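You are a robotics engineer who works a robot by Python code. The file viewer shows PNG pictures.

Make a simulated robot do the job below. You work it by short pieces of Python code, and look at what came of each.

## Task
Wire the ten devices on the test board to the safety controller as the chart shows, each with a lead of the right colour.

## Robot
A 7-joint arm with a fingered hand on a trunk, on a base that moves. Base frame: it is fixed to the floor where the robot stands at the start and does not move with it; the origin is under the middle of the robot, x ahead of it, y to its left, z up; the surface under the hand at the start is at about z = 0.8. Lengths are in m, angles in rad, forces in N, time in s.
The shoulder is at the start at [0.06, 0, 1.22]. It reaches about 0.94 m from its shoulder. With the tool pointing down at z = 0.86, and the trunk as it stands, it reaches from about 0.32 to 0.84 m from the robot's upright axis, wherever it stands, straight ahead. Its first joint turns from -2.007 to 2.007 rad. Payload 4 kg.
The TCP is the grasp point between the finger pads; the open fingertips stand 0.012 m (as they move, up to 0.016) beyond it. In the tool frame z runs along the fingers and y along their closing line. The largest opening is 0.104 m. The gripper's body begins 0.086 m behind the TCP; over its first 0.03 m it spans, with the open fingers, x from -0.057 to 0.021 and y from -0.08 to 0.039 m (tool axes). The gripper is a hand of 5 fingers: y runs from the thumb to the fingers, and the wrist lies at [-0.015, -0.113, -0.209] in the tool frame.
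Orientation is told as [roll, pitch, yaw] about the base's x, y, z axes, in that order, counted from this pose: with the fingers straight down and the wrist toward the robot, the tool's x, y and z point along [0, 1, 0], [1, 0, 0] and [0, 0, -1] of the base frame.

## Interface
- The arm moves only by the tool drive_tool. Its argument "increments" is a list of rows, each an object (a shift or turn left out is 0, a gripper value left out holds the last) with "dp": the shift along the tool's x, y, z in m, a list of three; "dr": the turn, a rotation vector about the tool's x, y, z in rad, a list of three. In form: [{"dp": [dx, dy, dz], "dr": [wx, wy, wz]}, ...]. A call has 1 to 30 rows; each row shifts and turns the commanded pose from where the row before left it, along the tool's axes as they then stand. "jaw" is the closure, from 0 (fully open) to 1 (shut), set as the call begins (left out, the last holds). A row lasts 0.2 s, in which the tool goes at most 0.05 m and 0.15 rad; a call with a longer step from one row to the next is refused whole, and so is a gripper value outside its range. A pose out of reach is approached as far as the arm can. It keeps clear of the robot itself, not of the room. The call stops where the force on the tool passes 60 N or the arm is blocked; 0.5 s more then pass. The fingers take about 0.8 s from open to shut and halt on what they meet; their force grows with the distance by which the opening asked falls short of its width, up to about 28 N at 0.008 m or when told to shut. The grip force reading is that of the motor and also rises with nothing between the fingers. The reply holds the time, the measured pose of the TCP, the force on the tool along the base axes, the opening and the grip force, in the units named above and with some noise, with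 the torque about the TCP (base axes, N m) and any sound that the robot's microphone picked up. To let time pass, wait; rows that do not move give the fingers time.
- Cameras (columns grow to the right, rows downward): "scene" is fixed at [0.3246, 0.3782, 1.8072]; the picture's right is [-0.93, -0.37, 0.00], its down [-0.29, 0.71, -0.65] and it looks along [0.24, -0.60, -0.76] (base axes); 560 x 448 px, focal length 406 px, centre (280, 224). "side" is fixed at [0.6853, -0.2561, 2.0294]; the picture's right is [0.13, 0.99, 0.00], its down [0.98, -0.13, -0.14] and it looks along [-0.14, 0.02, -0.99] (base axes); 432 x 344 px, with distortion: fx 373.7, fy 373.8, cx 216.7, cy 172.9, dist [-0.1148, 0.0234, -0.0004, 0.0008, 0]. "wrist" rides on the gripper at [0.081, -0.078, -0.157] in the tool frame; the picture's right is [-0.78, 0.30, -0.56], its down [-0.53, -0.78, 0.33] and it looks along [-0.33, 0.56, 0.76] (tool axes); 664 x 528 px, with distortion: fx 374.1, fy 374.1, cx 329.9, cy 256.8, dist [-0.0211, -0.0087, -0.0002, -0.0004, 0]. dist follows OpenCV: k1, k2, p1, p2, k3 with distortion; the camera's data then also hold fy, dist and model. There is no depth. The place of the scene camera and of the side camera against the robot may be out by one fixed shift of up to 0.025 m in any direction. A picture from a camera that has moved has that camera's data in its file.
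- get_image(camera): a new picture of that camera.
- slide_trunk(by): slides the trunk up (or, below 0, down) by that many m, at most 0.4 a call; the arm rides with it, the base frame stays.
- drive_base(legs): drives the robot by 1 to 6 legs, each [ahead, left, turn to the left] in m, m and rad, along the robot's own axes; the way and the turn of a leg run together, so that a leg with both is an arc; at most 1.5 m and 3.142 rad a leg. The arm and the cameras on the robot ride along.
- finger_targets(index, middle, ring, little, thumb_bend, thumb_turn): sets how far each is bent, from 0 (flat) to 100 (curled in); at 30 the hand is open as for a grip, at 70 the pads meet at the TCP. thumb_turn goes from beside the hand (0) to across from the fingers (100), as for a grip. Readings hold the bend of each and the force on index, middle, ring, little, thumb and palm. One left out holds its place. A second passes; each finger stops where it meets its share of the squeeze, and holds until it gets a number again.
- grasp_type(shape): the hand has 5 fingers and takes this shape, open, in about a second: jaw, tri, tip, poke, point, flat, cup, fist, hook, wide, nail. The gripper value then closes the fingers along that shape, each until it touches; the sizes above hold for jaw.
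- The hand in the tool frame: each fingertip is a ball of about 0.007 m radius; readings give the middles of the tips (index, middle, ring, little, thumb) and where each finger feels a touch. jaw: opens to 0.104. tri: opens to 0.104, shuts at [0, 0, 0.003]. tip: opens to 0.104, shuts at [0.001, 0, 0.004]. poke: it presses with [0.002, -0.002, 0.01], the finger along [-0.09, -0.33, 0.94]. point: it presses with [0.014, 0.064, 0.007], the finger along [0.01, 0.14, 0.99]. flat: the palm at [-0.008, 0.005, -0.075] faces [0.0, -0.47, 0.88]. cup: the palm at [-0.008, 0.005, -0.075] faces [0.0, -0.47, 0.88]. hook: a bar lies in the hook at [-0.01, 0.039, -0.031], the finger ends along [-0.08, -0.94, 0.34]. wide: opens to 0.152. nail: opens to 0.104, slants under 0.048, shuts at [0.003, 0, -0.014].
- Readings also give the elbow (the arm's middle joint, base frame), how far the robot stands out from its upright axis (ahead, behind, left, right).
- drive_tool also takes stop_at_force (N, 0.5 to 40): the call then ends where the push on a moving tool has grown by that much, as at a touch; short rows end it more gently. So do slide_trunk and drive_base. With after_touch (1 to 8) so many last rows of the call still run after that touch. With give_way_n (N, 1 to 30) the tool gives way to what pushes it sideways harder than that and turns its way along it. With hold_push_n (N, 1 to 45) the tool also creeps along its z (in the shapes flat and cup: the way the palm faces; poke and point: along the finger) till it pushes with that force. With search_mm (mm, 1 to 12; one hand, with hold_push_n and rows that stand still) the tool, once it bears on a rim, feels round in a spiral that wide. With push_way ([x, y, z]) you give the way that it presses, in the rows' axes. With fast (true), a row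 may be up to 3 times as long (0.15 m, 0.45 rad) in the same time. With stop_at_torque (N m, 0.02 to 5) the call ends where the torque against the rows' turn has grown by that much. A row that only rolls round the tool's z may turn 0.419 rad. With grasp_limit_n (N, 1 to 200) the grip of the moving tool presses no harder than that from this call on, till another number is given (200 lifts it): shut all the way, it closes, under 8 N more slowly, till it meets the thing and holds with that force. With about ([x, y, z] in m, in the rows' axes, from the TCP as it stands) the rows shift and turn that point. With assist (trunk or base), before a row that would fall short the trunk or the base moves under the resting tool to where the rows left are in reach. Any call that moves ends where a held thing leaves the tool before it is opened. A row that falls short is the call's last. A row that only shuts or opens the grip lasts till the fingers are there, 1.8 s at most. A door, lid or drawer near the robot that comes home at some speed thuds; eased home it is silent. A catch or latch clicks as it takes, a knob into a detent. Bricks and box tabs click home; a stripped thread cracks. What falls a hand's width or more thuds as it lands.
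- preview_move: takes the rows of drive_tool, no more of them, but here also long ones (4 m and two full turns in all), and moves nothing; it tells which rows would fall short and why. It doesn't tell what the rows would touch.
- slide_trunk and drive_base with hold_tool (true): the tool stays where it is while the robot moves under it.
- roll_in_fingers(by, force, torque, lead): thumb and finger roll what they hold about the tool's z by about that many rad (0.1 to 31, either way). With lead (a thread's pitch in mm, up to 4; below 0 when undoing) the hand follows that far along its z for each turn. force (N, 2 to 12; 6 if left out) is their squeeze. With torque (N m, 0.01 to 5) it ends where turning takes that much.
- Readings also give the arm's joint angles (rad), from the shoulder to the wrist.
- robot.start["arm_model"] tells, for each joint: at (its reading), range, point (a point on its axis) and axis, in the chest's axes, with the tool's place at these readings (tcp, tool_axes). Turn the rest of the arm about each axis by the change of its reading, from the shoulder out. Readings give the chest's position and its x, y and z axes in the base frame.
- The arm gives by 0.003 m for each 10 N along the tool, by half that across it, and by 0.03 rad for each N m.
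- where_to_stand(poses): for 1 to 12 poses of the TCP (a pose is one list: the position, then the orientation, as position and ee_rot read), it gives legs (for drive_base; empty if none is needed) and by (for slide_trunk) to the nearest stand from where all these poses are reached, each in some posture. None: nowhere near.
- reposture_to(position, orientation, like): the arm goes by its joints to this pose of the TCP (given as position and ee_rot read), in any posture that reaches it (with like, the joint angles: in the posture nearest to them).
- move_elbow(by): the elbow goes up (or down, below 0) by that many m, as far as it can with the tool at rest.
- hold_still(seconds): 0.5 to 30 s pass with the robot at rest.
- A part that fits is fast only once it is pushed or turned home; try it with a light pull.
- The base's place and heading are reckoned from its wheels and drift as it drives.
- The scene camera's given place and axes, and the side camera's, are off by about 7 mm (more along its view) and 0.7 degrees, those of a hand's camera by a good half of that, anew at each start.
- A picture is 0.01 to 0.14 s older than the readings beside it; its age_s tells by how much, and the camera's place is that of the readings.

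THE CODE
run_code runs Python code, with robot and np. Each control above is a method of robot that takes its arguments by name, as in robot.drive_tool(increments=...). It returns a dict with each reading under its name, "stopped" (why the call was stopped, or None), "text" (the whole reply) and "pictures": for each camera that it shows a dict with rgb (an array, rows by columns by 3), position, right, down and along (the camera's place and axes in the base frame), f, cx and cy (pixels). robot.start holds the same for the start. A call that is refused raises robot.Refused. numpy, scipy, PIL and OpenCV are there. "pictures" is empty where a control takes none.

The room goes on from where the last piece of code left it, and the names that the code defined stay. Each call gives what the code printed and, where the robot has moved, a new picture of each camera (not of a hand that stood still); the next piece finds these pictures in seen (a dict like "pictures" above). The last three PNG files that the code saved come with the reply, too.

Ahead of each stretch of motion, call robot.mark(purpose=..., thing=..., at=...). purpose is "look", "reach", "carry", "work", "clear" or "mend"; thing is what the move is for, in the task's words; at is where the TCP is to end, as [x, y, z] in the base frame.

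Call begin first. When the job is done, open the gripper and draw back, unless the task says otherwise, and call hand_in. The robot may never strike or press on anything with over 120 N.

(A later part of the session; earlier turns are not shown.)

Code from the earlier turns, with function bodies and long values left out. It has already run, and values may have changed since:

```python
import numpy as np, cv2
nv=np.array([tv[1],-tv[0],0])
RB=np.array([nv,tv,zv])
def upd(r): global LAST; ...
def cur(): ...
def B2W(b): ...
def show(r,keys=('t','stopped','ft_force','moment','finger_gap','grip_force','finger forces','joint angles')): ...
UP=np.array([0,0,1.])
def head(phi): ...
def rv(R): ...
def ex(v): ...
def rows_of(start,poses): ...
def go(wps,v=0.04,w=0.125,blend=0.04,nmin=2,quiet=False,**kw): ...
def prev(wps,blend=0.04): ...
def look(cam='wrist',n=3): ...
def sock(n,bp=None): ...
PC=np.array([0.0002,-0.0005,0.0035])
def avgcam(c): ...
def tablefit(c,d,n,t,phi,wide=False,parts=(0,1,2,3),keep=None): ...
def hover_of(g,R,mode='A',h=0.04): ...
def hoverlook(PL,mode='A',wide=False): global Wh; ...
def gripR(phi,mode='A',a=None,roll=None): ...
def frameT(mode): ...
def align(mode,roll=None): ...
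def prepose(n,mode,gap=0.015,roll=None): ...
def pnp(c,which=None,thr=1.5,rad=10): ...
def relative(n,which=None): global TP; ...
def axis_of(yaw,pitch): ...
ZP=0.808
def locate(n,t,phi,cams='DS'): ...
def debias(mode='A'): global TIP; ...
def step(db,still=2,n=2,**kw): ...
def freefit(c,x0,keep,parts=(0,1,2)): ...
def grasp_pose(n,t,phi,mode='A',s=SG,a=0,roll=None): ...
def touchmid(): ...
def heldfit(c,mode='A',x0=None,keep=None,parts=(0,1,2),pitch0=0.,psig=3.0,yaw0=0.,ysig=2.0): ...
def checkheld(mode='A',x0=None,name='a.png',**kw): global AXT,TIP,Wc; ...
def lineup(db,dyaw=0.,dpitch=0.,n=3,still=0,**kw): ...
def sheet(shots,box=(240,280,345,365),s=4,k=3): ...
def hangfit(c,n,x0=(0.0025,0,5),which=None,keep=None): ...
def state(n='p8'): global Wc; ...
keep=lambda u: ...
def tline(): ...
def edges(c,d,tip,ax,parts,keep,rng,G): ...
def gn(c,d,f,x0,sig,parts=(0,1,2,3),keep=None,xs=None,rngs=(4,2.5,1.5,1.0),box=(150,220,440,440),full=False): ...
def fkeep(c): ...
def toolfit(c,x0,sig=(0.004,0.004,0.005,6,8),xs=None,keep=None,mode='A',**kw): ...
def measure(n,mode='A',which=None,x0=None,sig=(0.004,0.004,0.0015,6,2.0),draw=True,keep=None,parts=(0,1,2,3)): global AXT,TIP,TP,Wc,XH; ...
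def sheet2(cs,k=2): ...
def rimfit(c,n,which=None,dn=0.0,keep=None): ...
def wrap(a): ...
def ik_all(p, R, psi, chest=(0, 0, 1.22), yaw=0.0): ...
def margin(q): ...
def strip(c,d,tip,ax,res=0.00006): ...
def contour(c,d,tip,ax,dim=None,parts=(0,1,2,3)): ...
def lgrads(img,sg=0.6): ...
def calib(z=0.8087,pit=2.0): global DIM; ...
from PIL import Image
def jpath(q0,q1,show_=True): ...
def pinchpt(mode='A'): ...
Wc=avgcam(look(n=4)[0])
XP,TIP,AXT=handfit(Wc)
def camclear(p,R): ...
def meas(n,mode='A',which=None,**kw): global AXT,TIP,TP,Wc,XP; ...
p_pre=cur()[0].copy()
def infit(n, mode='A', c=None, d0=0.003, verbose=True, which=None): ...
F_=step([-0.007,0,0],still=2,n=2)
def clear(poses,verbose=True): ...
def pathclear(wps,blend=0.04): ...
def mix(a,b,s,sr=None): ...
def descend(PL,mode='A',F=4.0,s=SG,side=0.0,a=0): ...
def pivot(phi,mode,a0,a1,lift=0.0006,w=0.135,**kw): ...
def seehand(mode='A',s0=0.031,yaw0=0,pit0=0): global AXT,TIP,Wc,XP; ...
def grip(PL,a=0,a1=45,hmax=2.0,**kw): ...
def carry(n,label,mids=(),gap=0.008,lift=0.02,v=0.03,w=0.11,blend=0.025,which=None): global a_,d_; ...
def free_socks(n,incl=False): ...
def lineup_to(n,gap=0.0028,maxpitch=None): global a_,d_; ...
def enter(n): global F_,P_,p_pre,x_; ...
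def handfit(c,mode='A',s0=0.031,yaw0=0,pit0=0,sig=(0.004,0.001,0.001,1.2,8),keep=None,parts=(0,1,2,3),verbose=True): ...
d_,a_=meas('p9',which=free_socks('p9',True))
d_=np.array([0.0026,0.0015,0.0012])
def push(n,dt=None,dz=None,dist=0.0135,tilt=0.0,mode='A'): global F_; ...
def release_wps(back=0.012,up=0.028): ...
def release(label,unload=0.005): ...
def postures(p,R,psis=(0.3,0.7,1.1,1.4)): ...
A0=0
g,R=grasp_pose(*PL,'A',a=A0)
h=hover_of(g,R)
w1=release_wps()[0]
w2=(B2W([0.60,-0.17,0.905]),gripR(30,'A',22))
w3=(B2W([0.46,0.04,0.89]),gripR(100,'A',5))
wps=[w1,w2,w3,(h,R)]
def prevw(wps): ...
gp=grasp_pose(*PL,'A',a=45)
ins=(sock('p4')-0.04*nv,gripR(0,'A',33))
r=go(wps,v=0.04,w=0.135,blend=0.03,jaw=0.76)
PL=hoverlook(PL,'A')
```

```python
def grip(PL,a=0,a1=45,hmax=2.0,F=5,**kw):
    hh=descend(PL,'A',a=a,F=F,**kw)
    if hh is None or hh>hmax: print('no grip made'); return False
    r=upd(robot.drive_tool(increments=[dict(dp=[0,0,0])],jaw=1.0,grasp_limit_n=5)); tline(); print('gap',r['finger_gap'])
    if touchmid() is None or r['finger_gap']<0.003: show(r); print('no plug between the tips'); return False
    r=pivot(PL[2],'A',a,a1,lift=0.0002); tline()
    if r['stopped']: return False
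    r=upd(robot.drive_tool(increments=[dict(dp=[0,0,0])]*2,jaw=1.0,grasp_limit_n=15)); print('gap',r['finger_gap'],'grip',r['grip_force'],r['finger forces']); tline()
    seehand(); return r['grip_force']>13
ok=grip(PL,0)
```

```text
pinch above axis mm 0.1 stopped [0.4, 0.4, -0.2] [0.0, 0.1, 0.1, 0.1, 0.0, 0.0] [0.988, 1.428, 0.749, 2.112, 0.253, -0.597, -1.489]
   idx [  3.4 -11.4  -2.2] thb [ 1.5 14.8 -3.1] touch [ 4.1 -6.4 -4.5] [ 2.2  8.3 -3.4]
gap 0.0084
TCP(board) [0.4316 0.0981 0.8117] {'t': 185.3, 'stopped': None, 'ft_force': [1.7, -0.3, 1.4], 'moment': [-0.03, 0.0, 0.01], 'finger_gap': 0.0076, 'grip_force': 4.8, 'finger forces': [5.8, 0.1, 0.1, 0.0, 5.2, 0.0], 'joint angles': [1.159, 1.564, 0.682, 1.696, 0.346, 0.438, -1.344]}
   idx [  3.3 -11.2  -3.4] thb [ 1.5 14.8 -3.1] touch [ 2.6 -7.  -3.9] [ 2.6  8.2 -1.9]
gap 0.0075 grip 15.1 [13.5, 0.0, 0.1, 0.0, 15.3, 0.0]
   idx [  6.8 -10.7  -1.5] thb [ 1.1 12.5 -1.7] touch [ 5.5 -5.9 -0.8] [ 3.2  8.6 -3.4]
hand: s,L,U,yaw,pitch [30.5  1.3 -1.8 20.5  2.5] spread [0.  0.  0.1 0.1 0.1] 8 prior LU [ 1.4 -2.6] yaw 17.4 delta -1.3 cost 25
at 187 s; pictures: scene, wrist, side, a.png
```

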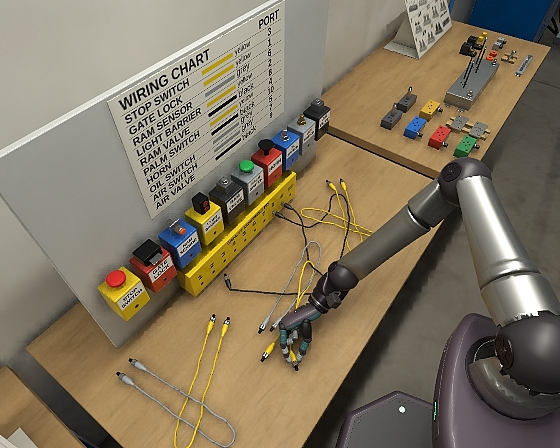

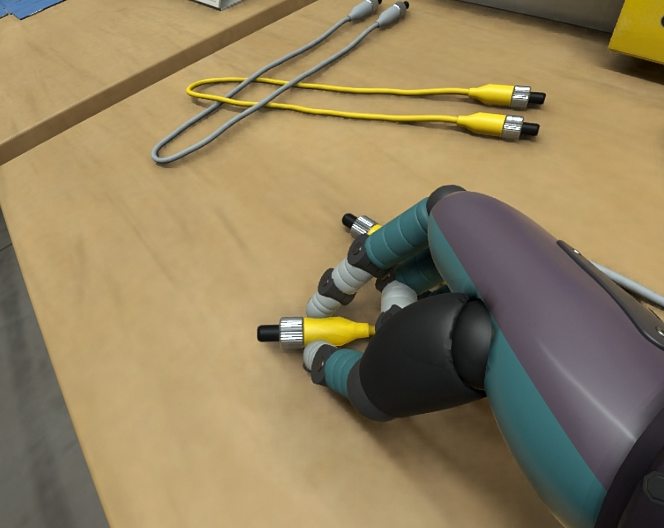

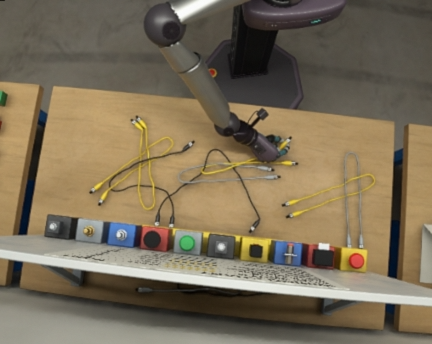

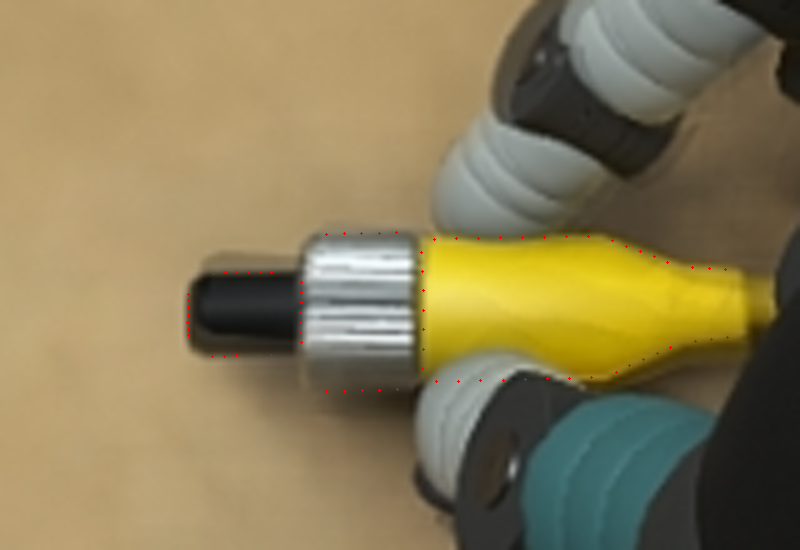

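```python
r=upd(robot.hold_still(seconds=0.5)); show(r); tline(); seehand()
```

```text
TCP(board) [0.4314 0.0973 0.8122] {'t': 190.6, 'stopped': None, 'ft_force': [-0.8, 1.7, 2.7], 'moment': [0.0, 0.06, -0.03], 'finger_gap': 0.0075, 'grip_force': 15.0, 'finger forces': [13.3, 0.0, 0.0, 0.0, 15.9, 0.0], 'joint angles': [1.157, 1.562, 0.682, 1.698, 0.347, 0.438, -1.342]}
   idx [ 8.1 -9.4 -0.2] thb [ 0.2 12.9 -3.1] touch [ 6.8 -4.9 -0.9] [ 1.9  9.  -5.7]
hand: s,L,U,yaw,pitch [30.6  0.7 -4.8 22.4  3.9] spread [0.2 0.1 0.4 0.4 1.4] 6 prior LU [ 2. -5.] yaw 23.6 delta -4.3 cost 25
at 191 s; pictures: scene, wrist, side, a.png
```

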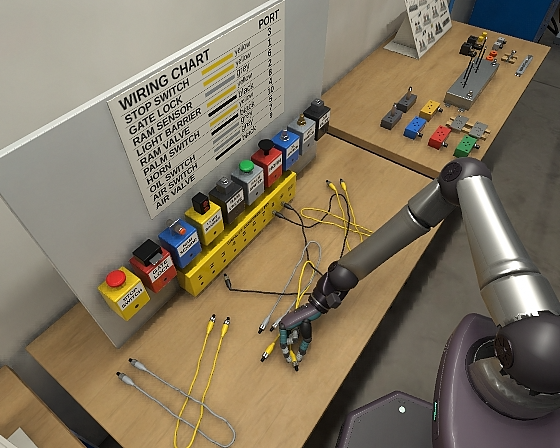

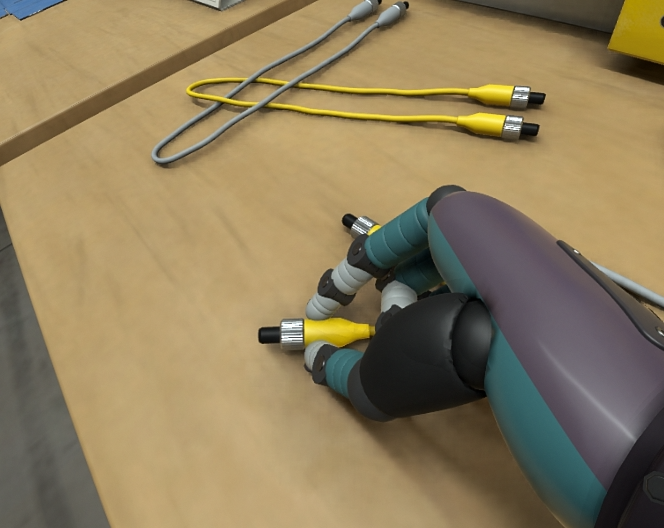

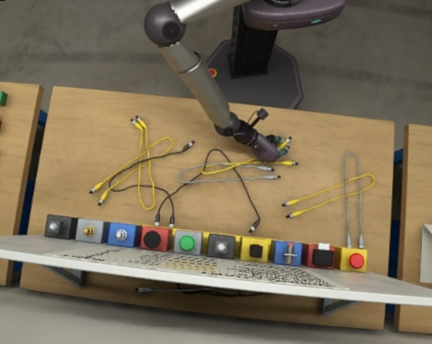

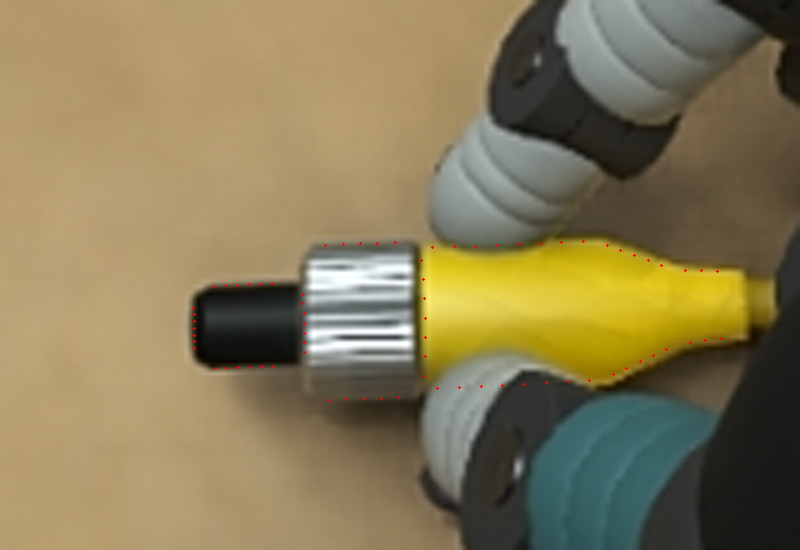

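```python
robot.mark(purpose='mend',thing='yellow lead, first plug',at=[float(x) for x in cur()[0]])
r=upd(robot.drive_tool(increments=[dict(dp=[0,0,0])]*3,jaw=1.0,grasp_limit_n=4)); show(r); tline(); seehand()
```

```text
TCP(board) [0.4307 0.0976 0.8117] {'t': 192.1, 'stopped': None, 'ft_force': [2.0, 1.0, 2.1], 'moment': [0.0, 0.0, -0.01], 'finger_gap': 0.0054, 'grip_force': 4.4, 'finger forces': [6.9, 0.1, 0.0, 0.0, 7.3, 0.0], 'joint angles': [1.159, 1.562, 0.682, 1.696, 0.347, 0.438, -1.342]}
   idx [  3.1 -10.9  -3.9] thb [ 2.  13.4 -2.3] touch [ 4.4 -6.9 -3.1] [ 0.7  9.6 -4.8]
hand: s,L,U,yaw,pitch [ 29.7   0.8  -5.    5.  -10.4] spread [0. 0. 0. 0. 0.] 8 prior LU [ 1.3 -4.8] yaw 4.1 delta -2.2 cost 20
at 192 s; pictures: scene, wrist, side, a.png
```

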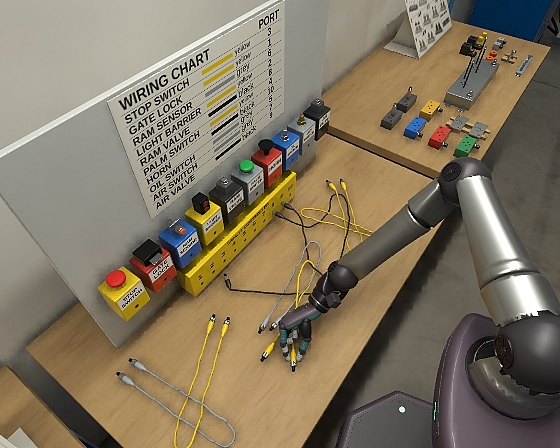

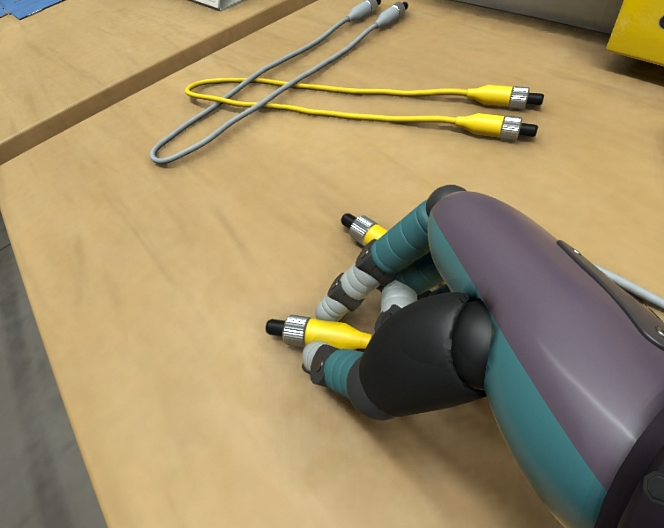

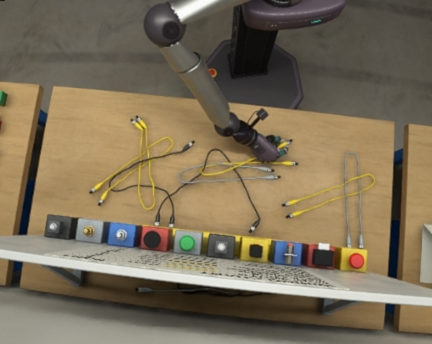

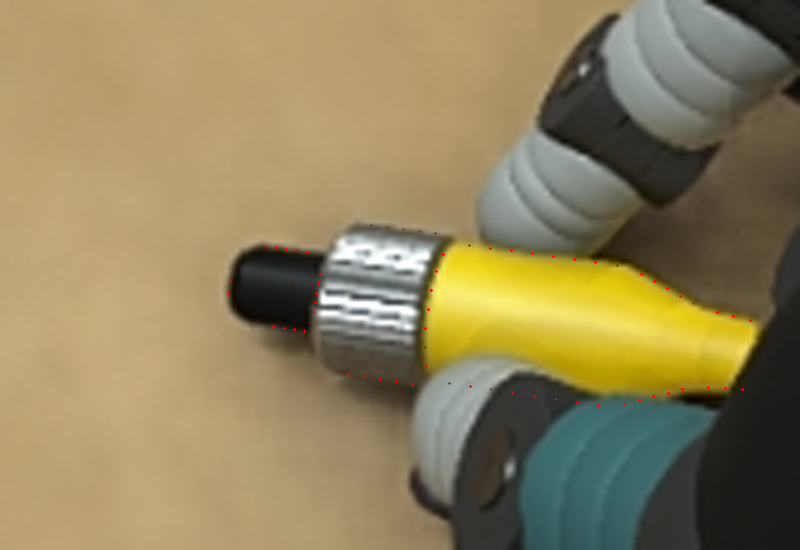

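```python
p_,R_=Wc['ap'],Wc['aR']; tipw=RB@(p_+R_@TIP); axw=RB@R_@AXT
PL=np.array([tipw[0],tipw[1],np.degrees(np.arctan2(axw[1],axw[0]))]); print(PL,tipw[2])
g,R=grasp_pose(*PL,'A',a=35); off=cur()[0]-p_
r=upd(robot.drive_tool(increments=[dict(dp=[0,0,0])],jaw=0.80))
r=go([(g+off+UP*0.004,R),(g+off-UP*0.005,R)],v=0.003,blend=0.002,stop_at_force=5)
print('pinch above axis mm %.1f'%(((cur()[0]+cur()[1]@PC)[2]-ZP)*1e3)); print(r.get('touch'),r['fingertips'],r['bend'])
```

```text
[4.10468578e-01 1.24604258e-01 1.27001571e+02] 0.8084012838263779
rows 7 err mm [-0.6  0.7  7.1] deg 0.36
TCP(board) [0.43   0.0984 0.8127] {'t': 196.0, 'stopped': "stopped in row 6: the force on the tool changed by as much as was asked; the commanded pose now lies on the row's line, as far along as the tool got", 'ft_force': [-0.8, 0.2, 0.6], 'moment': [0.03, -0.01, -0.04], 'finger_gap': 0.0222, 'grip_force': 0.2, 'finger forces': [0.4, 0.0, 0.1, 0.0, 0.0, 0.0], 'joint angles': [1.117, 1.491, 0.688, 1.772, 0.291, 0.307, -1.388]}
pinch above axis mm 2.0
[[-0.0054, 0.0193, 0.0112], None, None, None, None] [[0.0001, 0.0178, 0.0035], [-0.0085, -0.0048, -0.0474], [-0.0244, -0.0072, -0.0549], [-0.0358, -0.0088, -0.0622], [-0.0006, -0.0185, 0.0033]] [60.0, 93.0, 95.0, 96.0, 61.0, 100.0]
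at 196 s; pictures: scene, wrist, side
```

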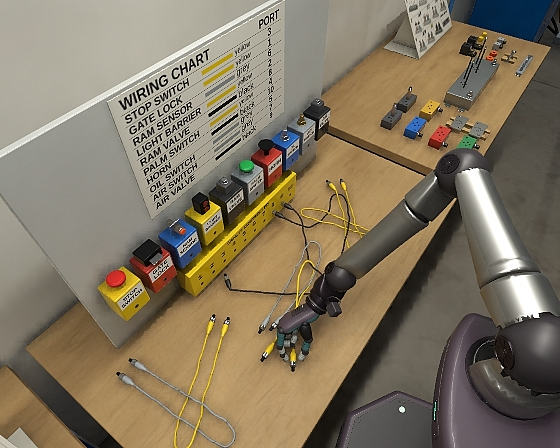

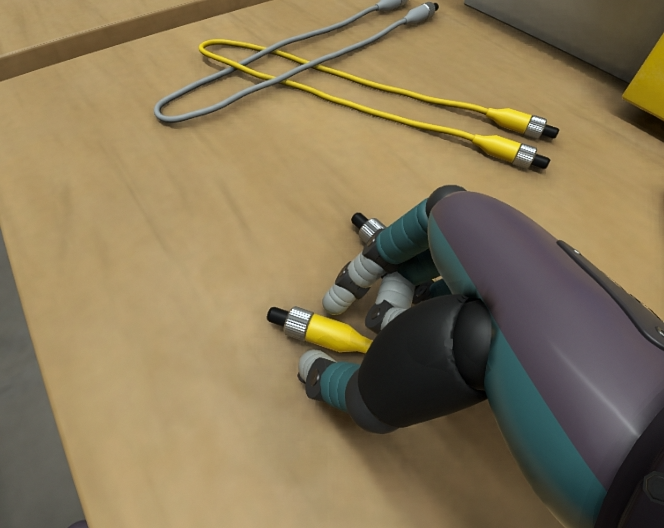

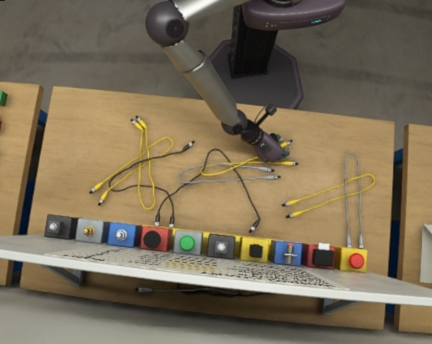

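```python
r=upd(robot.drive_tool(increments=[dict(dp=[0,0,0])]*2,jaw=1.0,grasp_limit_n=8)); show(r); tline(); seehand()
```

```text
TCP(board) [0.4298 0.0984 0.8126] {'t': 197.6, 'stopped': None, 'ft_force': [0.1, -0.4, 0.8], 'moment': [0.0, 0.0, 0.03], 'finger_gap': 0.0103, 'grip_force': 8.2, 'finger forces': [7.3, 0.0, 0.0, 0.0, 7.0, 0.1], 'joint angles': [1.117, 1.491, 0.688, 1.772, 0.293, 0.309, -1.388]}
   idx [  3.2 -10.4  -3.1] thb [ 1.1 14.4 -1.5] touch [ 3.6 -6.1 -4.2] [ 0.8  8.5 -3.5]
hand: s,L,U,yaw,pitch [30.3  1.4 -5.2  2.8  0.8] spread [0. 0. 0. 0. 0.] 8 prior LU [ 1.2 -5.5] yaw 6.8 delta -4.2 cost 21
at 198 s; pictures: scene, wrist, side, a.png
```

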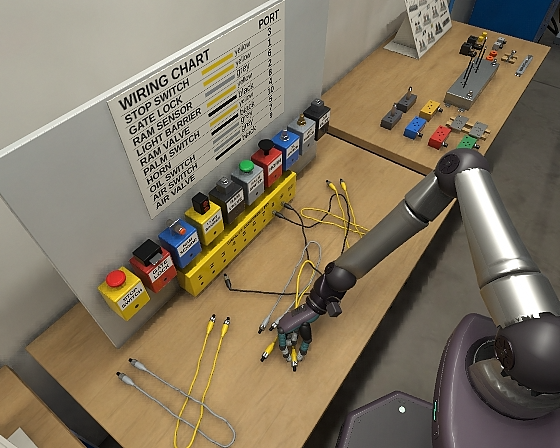

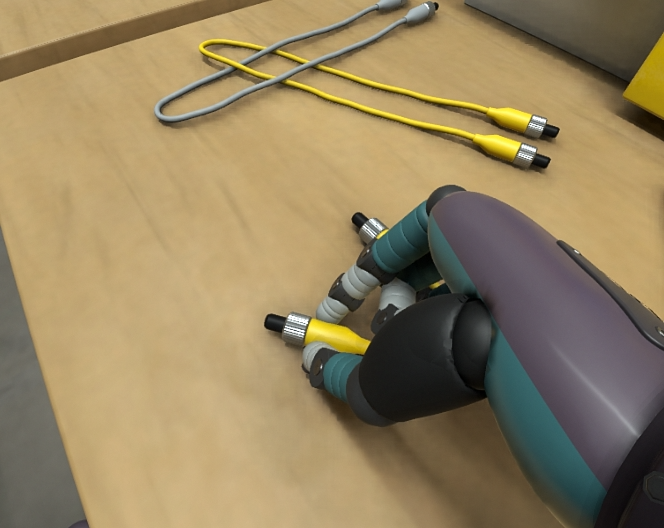

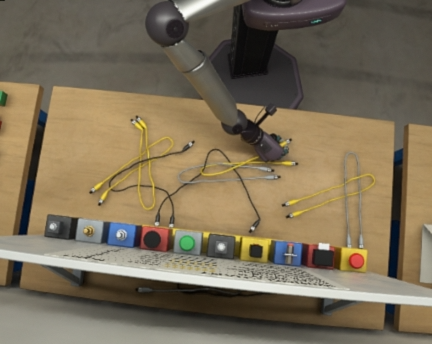

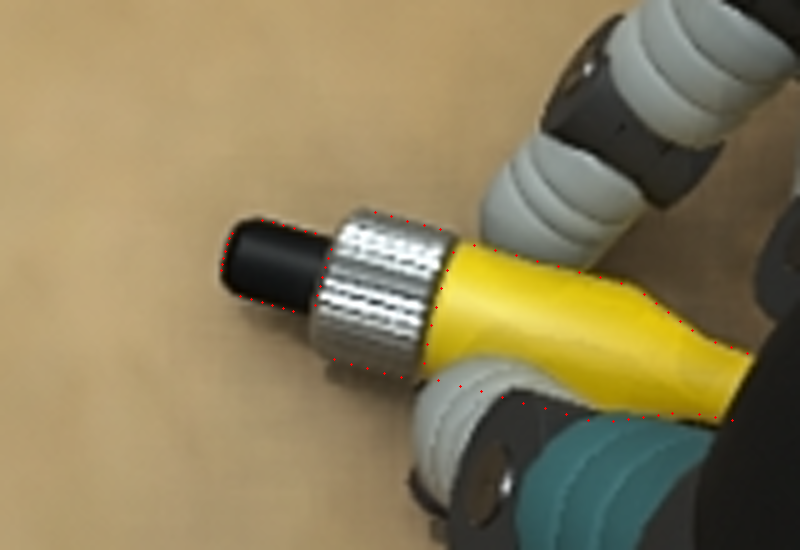

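```python
def carry(n,label,mids=(),gap=0.008,lift=0.02,v=0.03,w=0.12,blend=0.025,which=None,cmin=-0.001):
    global d_,a_
    pp,Rp=prepose(n,'A',gap); p0,R0=cur(); wps=[(p0+UP*lift,R0@ex(rv(R0.T@Rp)*0.03))]
    for b,s in mids: wps.append((B2W(b),R0@ex(rv(R0.T@Rp)*s)))
    wps+=[(pp-0.014*nv+UP*0.004,Rp),(pp,Rp)]
    c1=pathclear(wps,blend); c2=clear([(pp+(gap+0.011)*nv,Rp)])
    if c1<0.003 or c2<cmin: print('too close, not moved'); return None
    robot.mark(purpose='carry',thing=label,at=[float(x) for x in pp])
    r=go(wps,v=v,w=w,blend=blend); tline()
    if r['stopped'] or touchmid() is None: print('LOST or stopped'); return None
    d_,a_=meas(n,which=which or free_socks(n,True)); return r
r=carry('p4','yellow lead, first plug, to port 4',mids=[((0.50,0.075,0.875),0.3),((0.62,0.0,0.875),0.75)])
```

```text
clearance [(('little', 'table'), 19), (('index', 'table'), 37), (('thumb', 'table'), 40)]
clearance [(('cam', 'devices'), 24), (('index', 'controller'), 29), (('thumb', 'controller'), 30)]
rows 22 err mm [ 2.6 -0.4  1.4] deg 0.2
TCP(board) [ 0.702  -0.0513  0.8525] {'t': 202.5, 'stopped': None, 'ft_force': [-1.0, -0.3, -1.1], 'moment': [-0.01, 0.02, -0.01], 'finger_gap': 0.0086, 'grip_force': 7.6, 'finger forces': [6.8, 0.0, 0.1, 0.0, 6.9, 0.1], 'joint angles': [0.826, 1.873, 1.377, 1.288, 0.522, -1.532, -0.428]}
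   idx [  3.6 -10.   -2.3] thb [ 1.2 14.2 -2.7] touch [ 3.8 -4.6 -3.8] [ 2.5  9.  -3.4]
pnp ['p3', 'p4', 'p5', 'p6', 'p7'] shift mm [-1.   0.3 -0.1] mrad [ 0.7  0.1 -0.7] max res 0.6
hand: s,L,U,yaw,pitch [30.5  2.3 -4.6  4.5  1.8] spread [0. 0. 0. 0. 0.] 8 prior LU [ 2.2 -4.6] yaw 7.9 delta -2.8 cost 20
socket - tip [ 6.1 -2.3 -2.1] yaw/pitch [1.8 1.1] cam clear 0.036
at 203 s; pictures: scene, wrist, side, a.png
```

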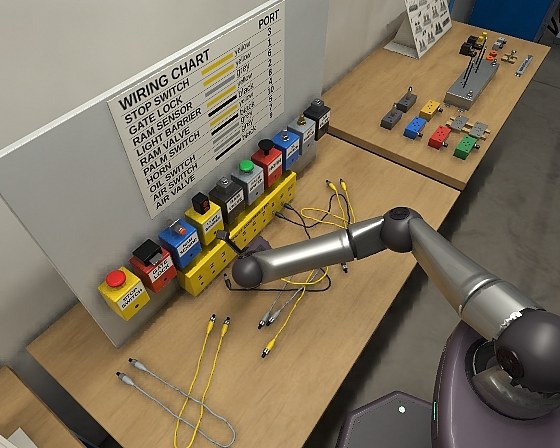

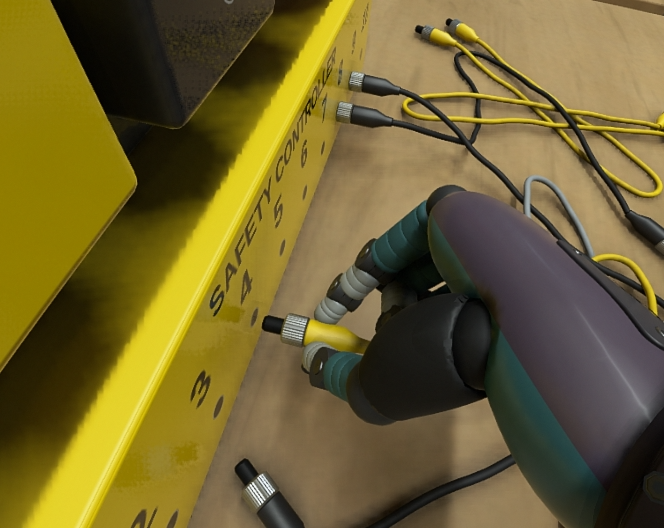

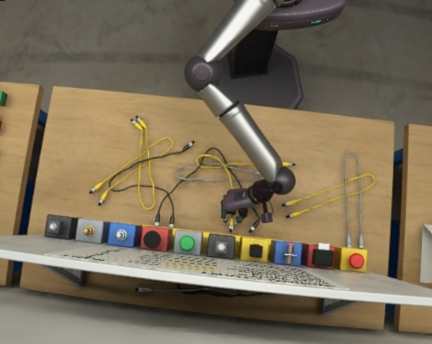

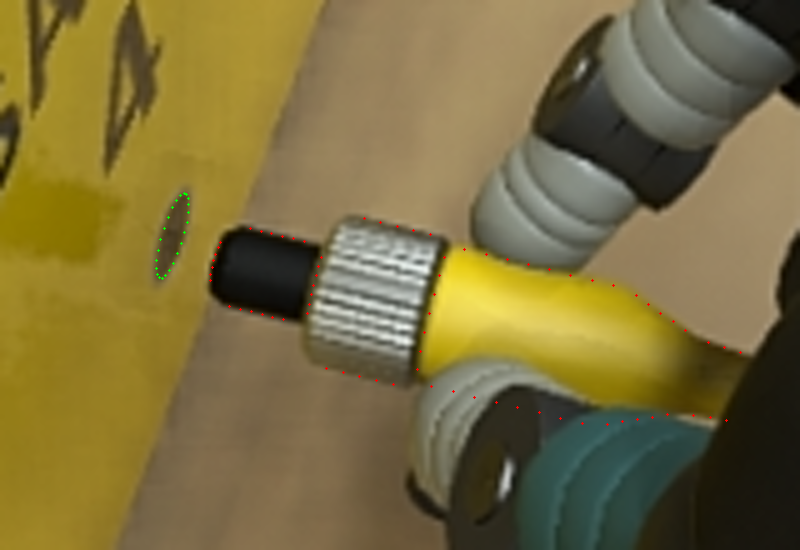

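```python
d_,a_=meas('p4',which=free_socks('p4',True),sig=(0.004,0.001,0.001,3.5,8))
robot.mark(purpose='work',thing='yellow lead, first plug, into port 4',at=[float(x) for x in cur()[0]+B2W(d_+[0.011,0,0])])
r=enter('p4')
```

```text
pnp ['p3', 'p4', 'p5', 'p6', 'p7'] shift mm [-0.9  0.2 -0.2] mrad [-0.6  0.1 -0.7] max res 0.3
hand: s,L,U,yaw,pitch [30.5  2.4 -4.4  4.3  1.6] spread [0. 0. 0. 0. 0.] 7 prior LU [ 2.2 -4.6] yaw 7.9 delta -2.8 cost 18
socket - tip [ 6.1 -2.3 -2.2] yaw/pitch [1.6 0.9] cam clear 0.036
entered: adv [ 6.3 -1.  -3.2] F [-4.8 -1.2 -0.3] None
   idx [ 3.  -9.9 -2.8] thb [ 1.2 14.2 -2.7] touch [ 2.7 -5.8 -3.7] [ 1.   7.1 -3.7]
pnp ['p3', 'p5', 'p6', 'p7'] shift mm [-1.   0.   0.1] mrad [-0.3  0.  -1.6] max res 0.4
pinch-socket [-29.9  -2.1  -0.6] -> yaw/pitch 4.0 1.2 | fit depth,yaw,pitch,t,z [-0.  -2.8 -1.  -1.4  0.2] sd [0.3 0.8 1.7 0.2 0.4] cost 5 delta -2.5 cam clear 0.029
at 204 s; pictures: scene, wrist, side, a.png
```

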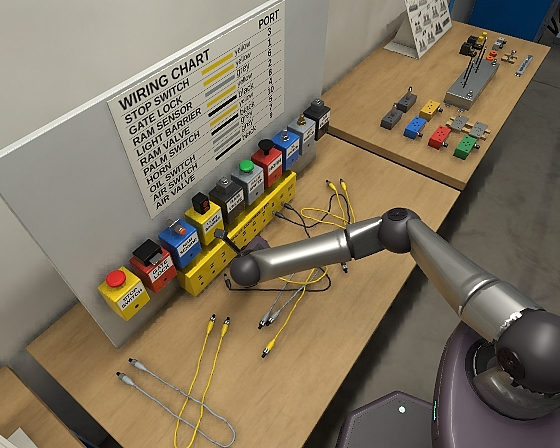

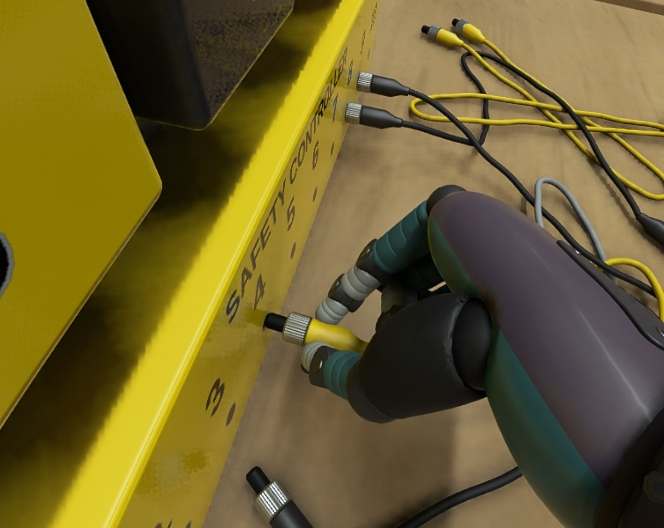

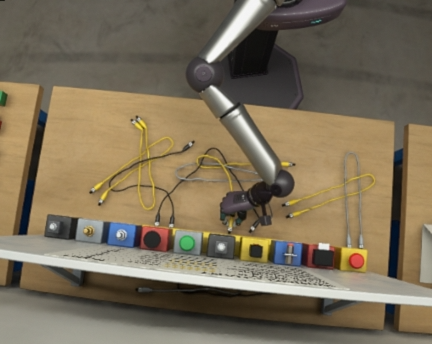

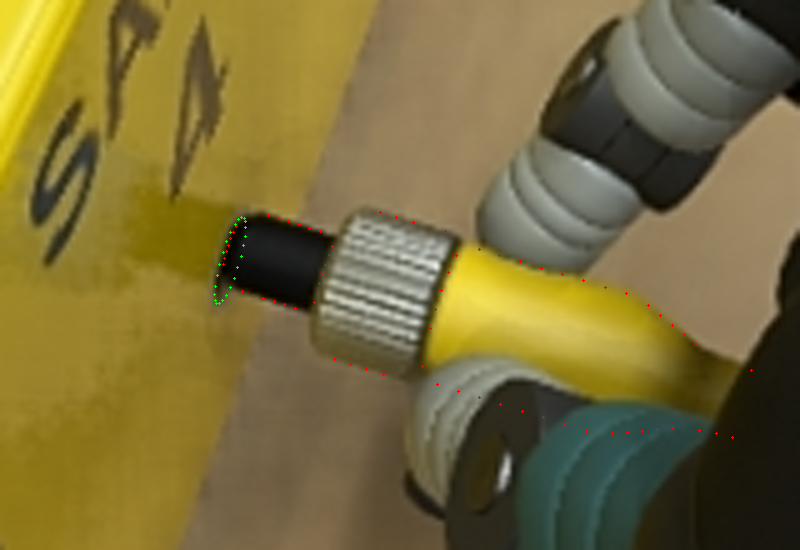

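```python
c_=avgcam(look(n=4)[0]); xr=rimfit(c_,'p4',which=free_socks('p4')); Image.fromarray(c_['drawn']).save('b.png')
d2,a2=meas('p4',which=free_socks('p4'),sig=(0.004,0.001,0.001,5,8))
```

```text
pnp ['p3', 'p5', 'p6', 'p7'] shift mm [-1.1  0.   0.1] mrad [-0.3 -0.  -1.6] max res 0.5
tip on face at [ 0.  -1.   1.4 -2.4  0.1] [0.  0.1 0.3 0.3 0.6] 25.1 {0: (0.11, 12), 1: (0.28, 10), 2: (0.42, 8), 3: (0.13, 4), 4: (0.27, 7), 5: (0.08, 7), 7: (0.08, 7)}
pnp ['p3', 'p5', 'p6', 'p7'] shift mm [-1.1  0.   0.1] mrad [-0.1 -0.  -1.6] max res 0.5
hand: s,L,U,yaw,pitch [30.1  2.4 -4.1  0.8  1.8] spread [0.  0.  0.  0.  0.1] 7 prior LU [ 0.7 -4.7] yaw 6.1 delta -2.5 cost 19
socket - tip [-0.3  1.3 -0.5] yaw/pitch [-1.8  1. ] cam clear 0.029
at 204 s; pictures: b.png, a.png
```

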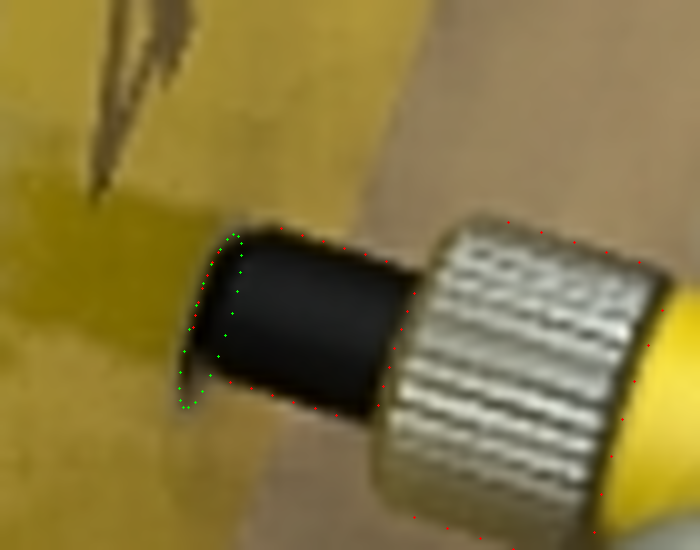

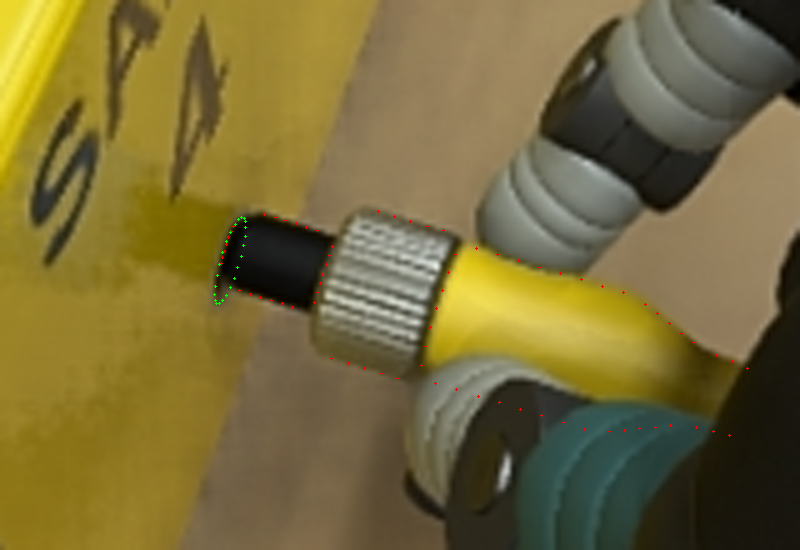

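```python
R=cur()[1]
r=upd(robot.drive_tool(increments=[dict(dp=list(R.T@B2W(v))) for v in ([-0.0015,0.0006,-0.0005],[0,0.0009,-0.0006],[0.0007,0,0],[0.0007,0,0])]))
print((RB@np.array(r['ft_force'])).round(1)); tline(); x_,P_=infit('p4',which=free_socks('p4'))
```

```text
[-6.1 -0.3  0. ]
   idx [ 3.  -9.9 -2.8] thb [ 1.2 14.2 -2.7] touch [ 2.9 -7.  -3.1] [ 2.7  8.2 -4. ]
pnp ['p3', 'p5', 'p6', 'p7'] shift mm [-1.6  0.3  0.2] mrad [ 0.  -0.  -0.4] max res 0.5
pinch-socket [-30.   -1.3  -2.2] -> yaw/pitch 2.5 4.2 | fit depth,yaw,pitch,t,z [-0.1 -3.5  3.1 -1.3  0.1] sd [0.2 0.7 1.4 0.2 0.4] cost 19 delta -2.1 cam clear 0.029
at 205 s; pictures: scene, wrist, side, a.png
```

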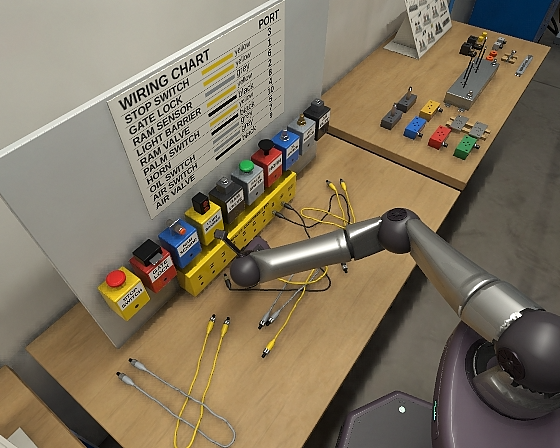

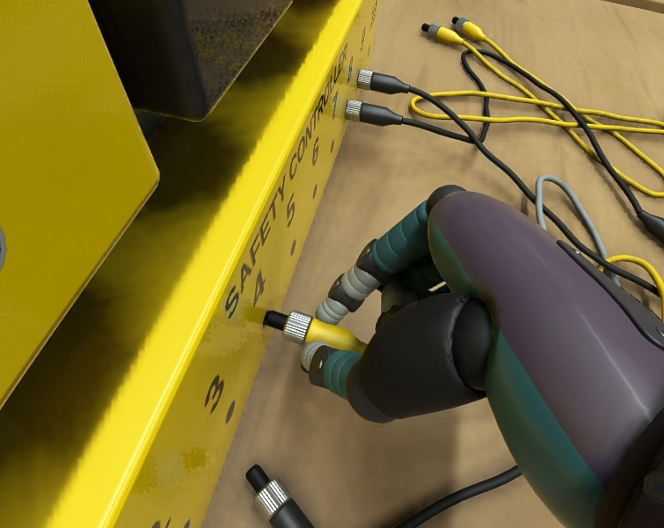

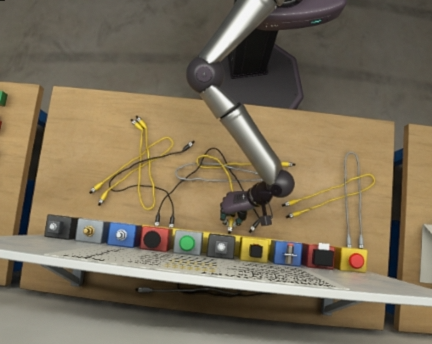

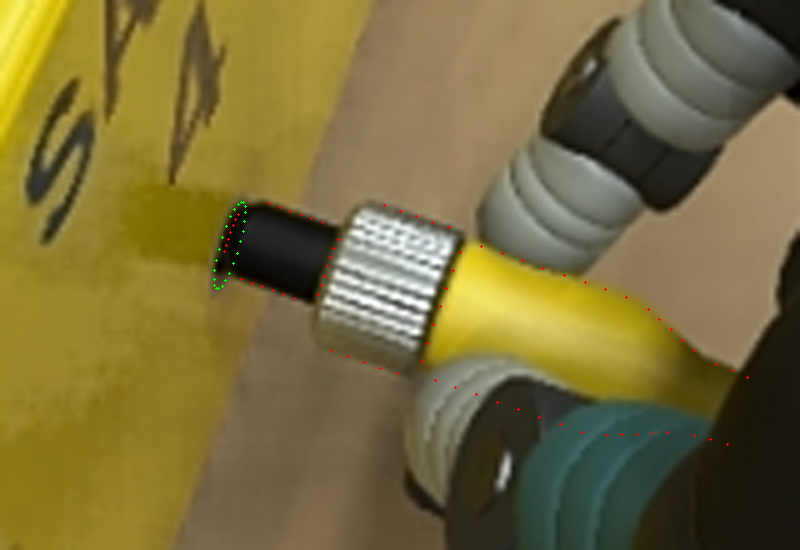

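```python
robot.mark(purpose='mend',thing='yellow lead, first plug, at port 4',at=[float(x) for x in cur()[0]-0.003*nv])
r=lineup([-0.0048,0.0005,-0.0008],dyaw=1.0,dpitch=-3.0,n=2); tline()
d_,a_=meas('p4',which=free_socks('p4'),sig=(0.004,0.001,0.001,5,8))
```

```text
idx [ 3.  -9.9 -2.8] thb [ 2.7 14.1 -2.1] touch [ 3.9 -5.  -4.3] [ 1.8  8.4 -3.5]
pnp ['p3', 'p5', 'p6', 'p7'] shift mm [-1.6  0.7 -0.1] mrad [-1.   0.  -1.1] max res 0.6
hand: s,L,U,yaw,pitch [30.2  2.2 -4.7  0.2  1.5] spread [0. 0. 0. 0. 0.] 8 prior LU [ 1.7 -5.3] yaw 1.7 delta -3.7 cost 17
socket - tip [1.7 0.8 2.7] yaw/pitch [-1.6 -1.9] cam clear 0.024
at 206 s; pictures: scene, wrist, side, a.png
```

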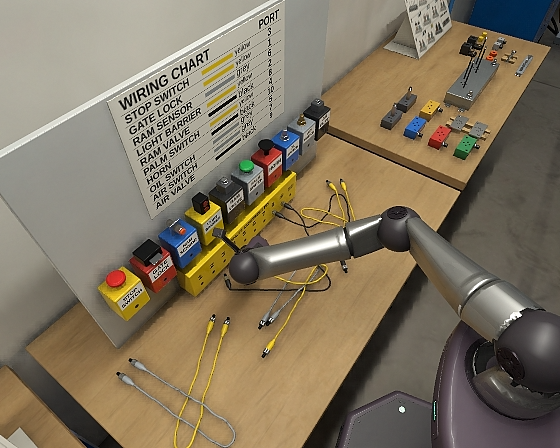

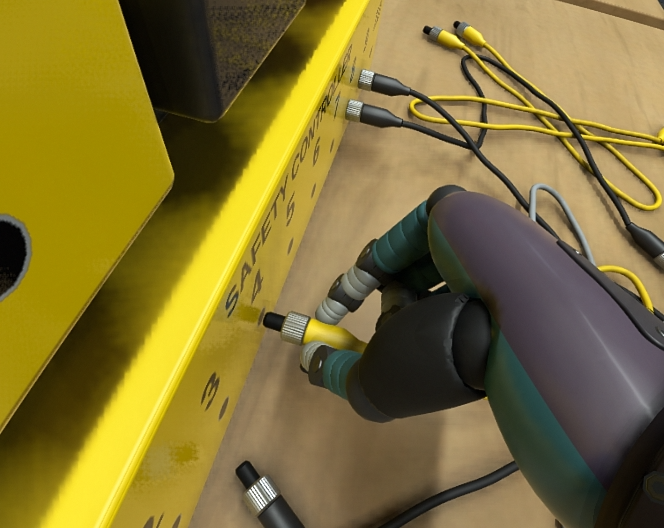

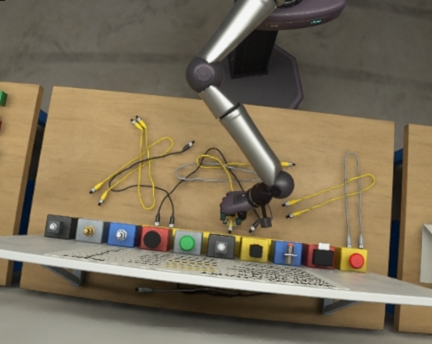

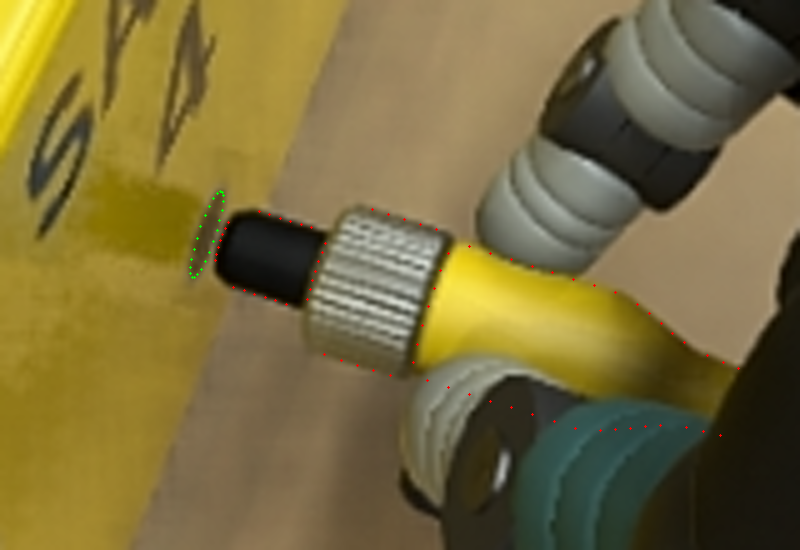

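```python
BIAS=np.array([0,-0.00035,-0.0008])
def enter(n,d=None,extra=0.0034,F=6):
    global p_pre,x_,P_,F_
    d=d_+BIAS if d is None else np.array(d); p_pre,R=cur(); p_pre=p_pre.copy(); g=max(d[0],0.0005); g1=max(0,g-0.002)
    rest=g-g1+extra
    rows=[B2W([g1,d[1],d[2]]),B2W([rest*0.15,0,0]),B2W([rest*0.25,0,0]),B2W([rest*0.3,0,0]),B2W([rest*0.3,0,0])]
    r=upd(robot.drive_tool(increments=[dict(dp=list(R.T@v)) for v in rows],stop_at_force=F)); F_=RB@np.array(r['ft_force'])
    print('entered: adv',(RB@(cur()[0]-p_pre)*1e3).round(1),'F',F_.round(1),r['stopped']); tline()
    x_,P_=infit(n,which=free_socks(n)); return r
robot.mark(purpose='work',thing='yellow lead, first plug, into port 4',at=[float(x) for x in cur()[0]+B2W(d_+[0.011,0,0])])
r=enter('p4')
```

```text
entered: adv [ 2.1 -1.1  3.6] F [-1.5  1.1 -0.1] None
   idx [ 3.  -9.9 -2.8] thb [-0.1 12.6 -2.8] touch [ 4.  -4.9 -3.6] [ 0.3  7.8 -4. ]
pnp ['p3', 'p5', 'p6', 'p7', 'd4'] shift mm [-0.9  0.5 -0.9] mrad [-0.7  0.6  0.1] max res 0.5
pinch-socket [-29.1  -1.4   0.6] -> yaw/pitch 2.8 -1.1 | fit depth,yaw,pitch,t,z [ 1.1  2.1  0.9 -0.1 -0.1] sd [0.2 0.8 1.4 0.2 0.4] cost 13 delta -2.5 cam clear 0.019
at 208 s; pictures: scene, wrist, side, a.png
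```

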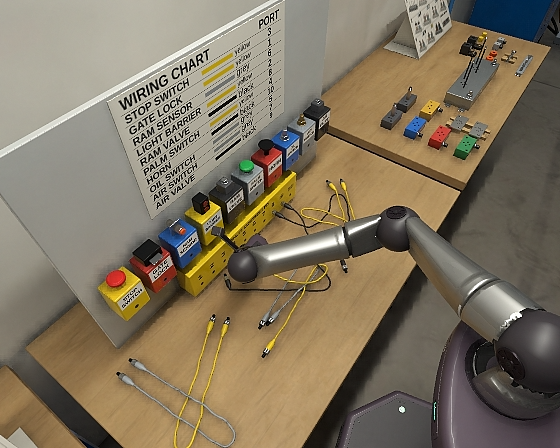

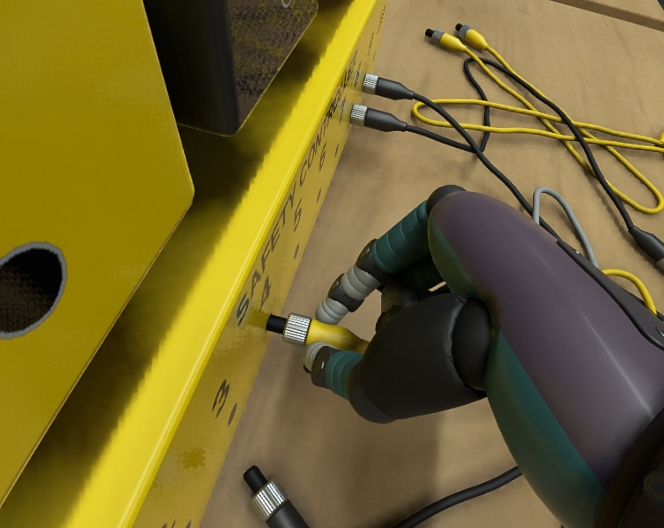

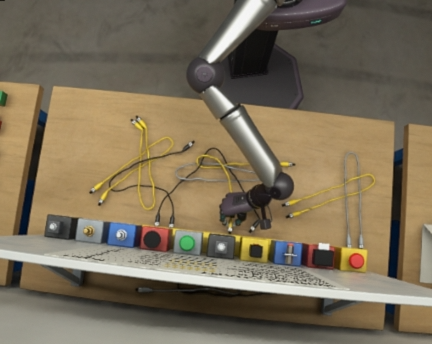

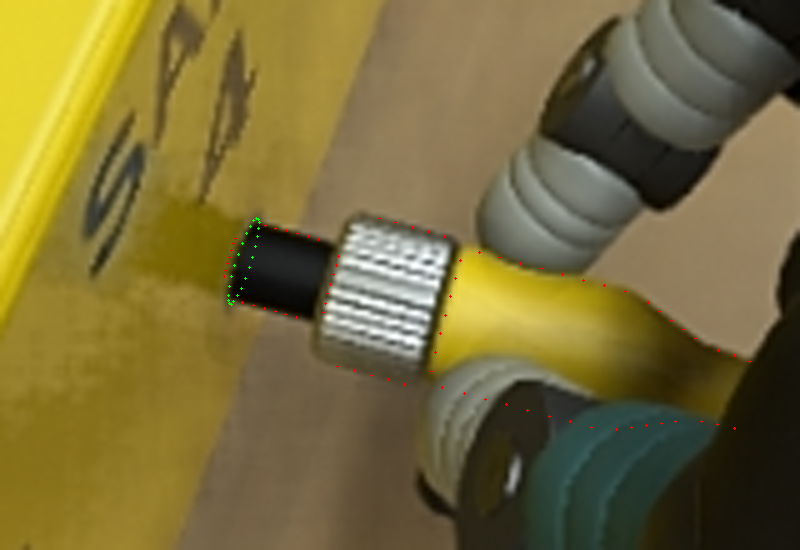

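```python
F_=step([0.0052,0.001,0.0003],still=0,n=3); tline(); x_,P_=infit('p4',which=free_socks('p4'),d0=0.004)
```

```text
adv [5.9 0.8 3. ] F [-4.5 -0.6  0.3] grip 8.1 7.8 None None None
   idx [ 3.  -9.9 -2.8] thb [-0.1 12.6 -2.8] touch [ 3.  -5.3 -4. ] [ 1.8  8.2 -4.6]
pnp ['p3', 'p5', 'p6', 'p7', 'd4'] shift mm [ 0.2 -0.3 -1.3] mrad [-0.5  0.4  0.9] max res 1.0
pinch-socket [-25.2  -0.7  -0.4] -> yaw/pitch 1.5 0.9 | fit depth,yaw,pitch,t,z [ 4.7  1.1  1.  -0.1 -0.1] sd [0.2 0.7 1.4 0.2 0.4] cost 34 delta -3.9 cam clear 0.015
at 209 s; pictures: scene, wrist, side, a.png
```

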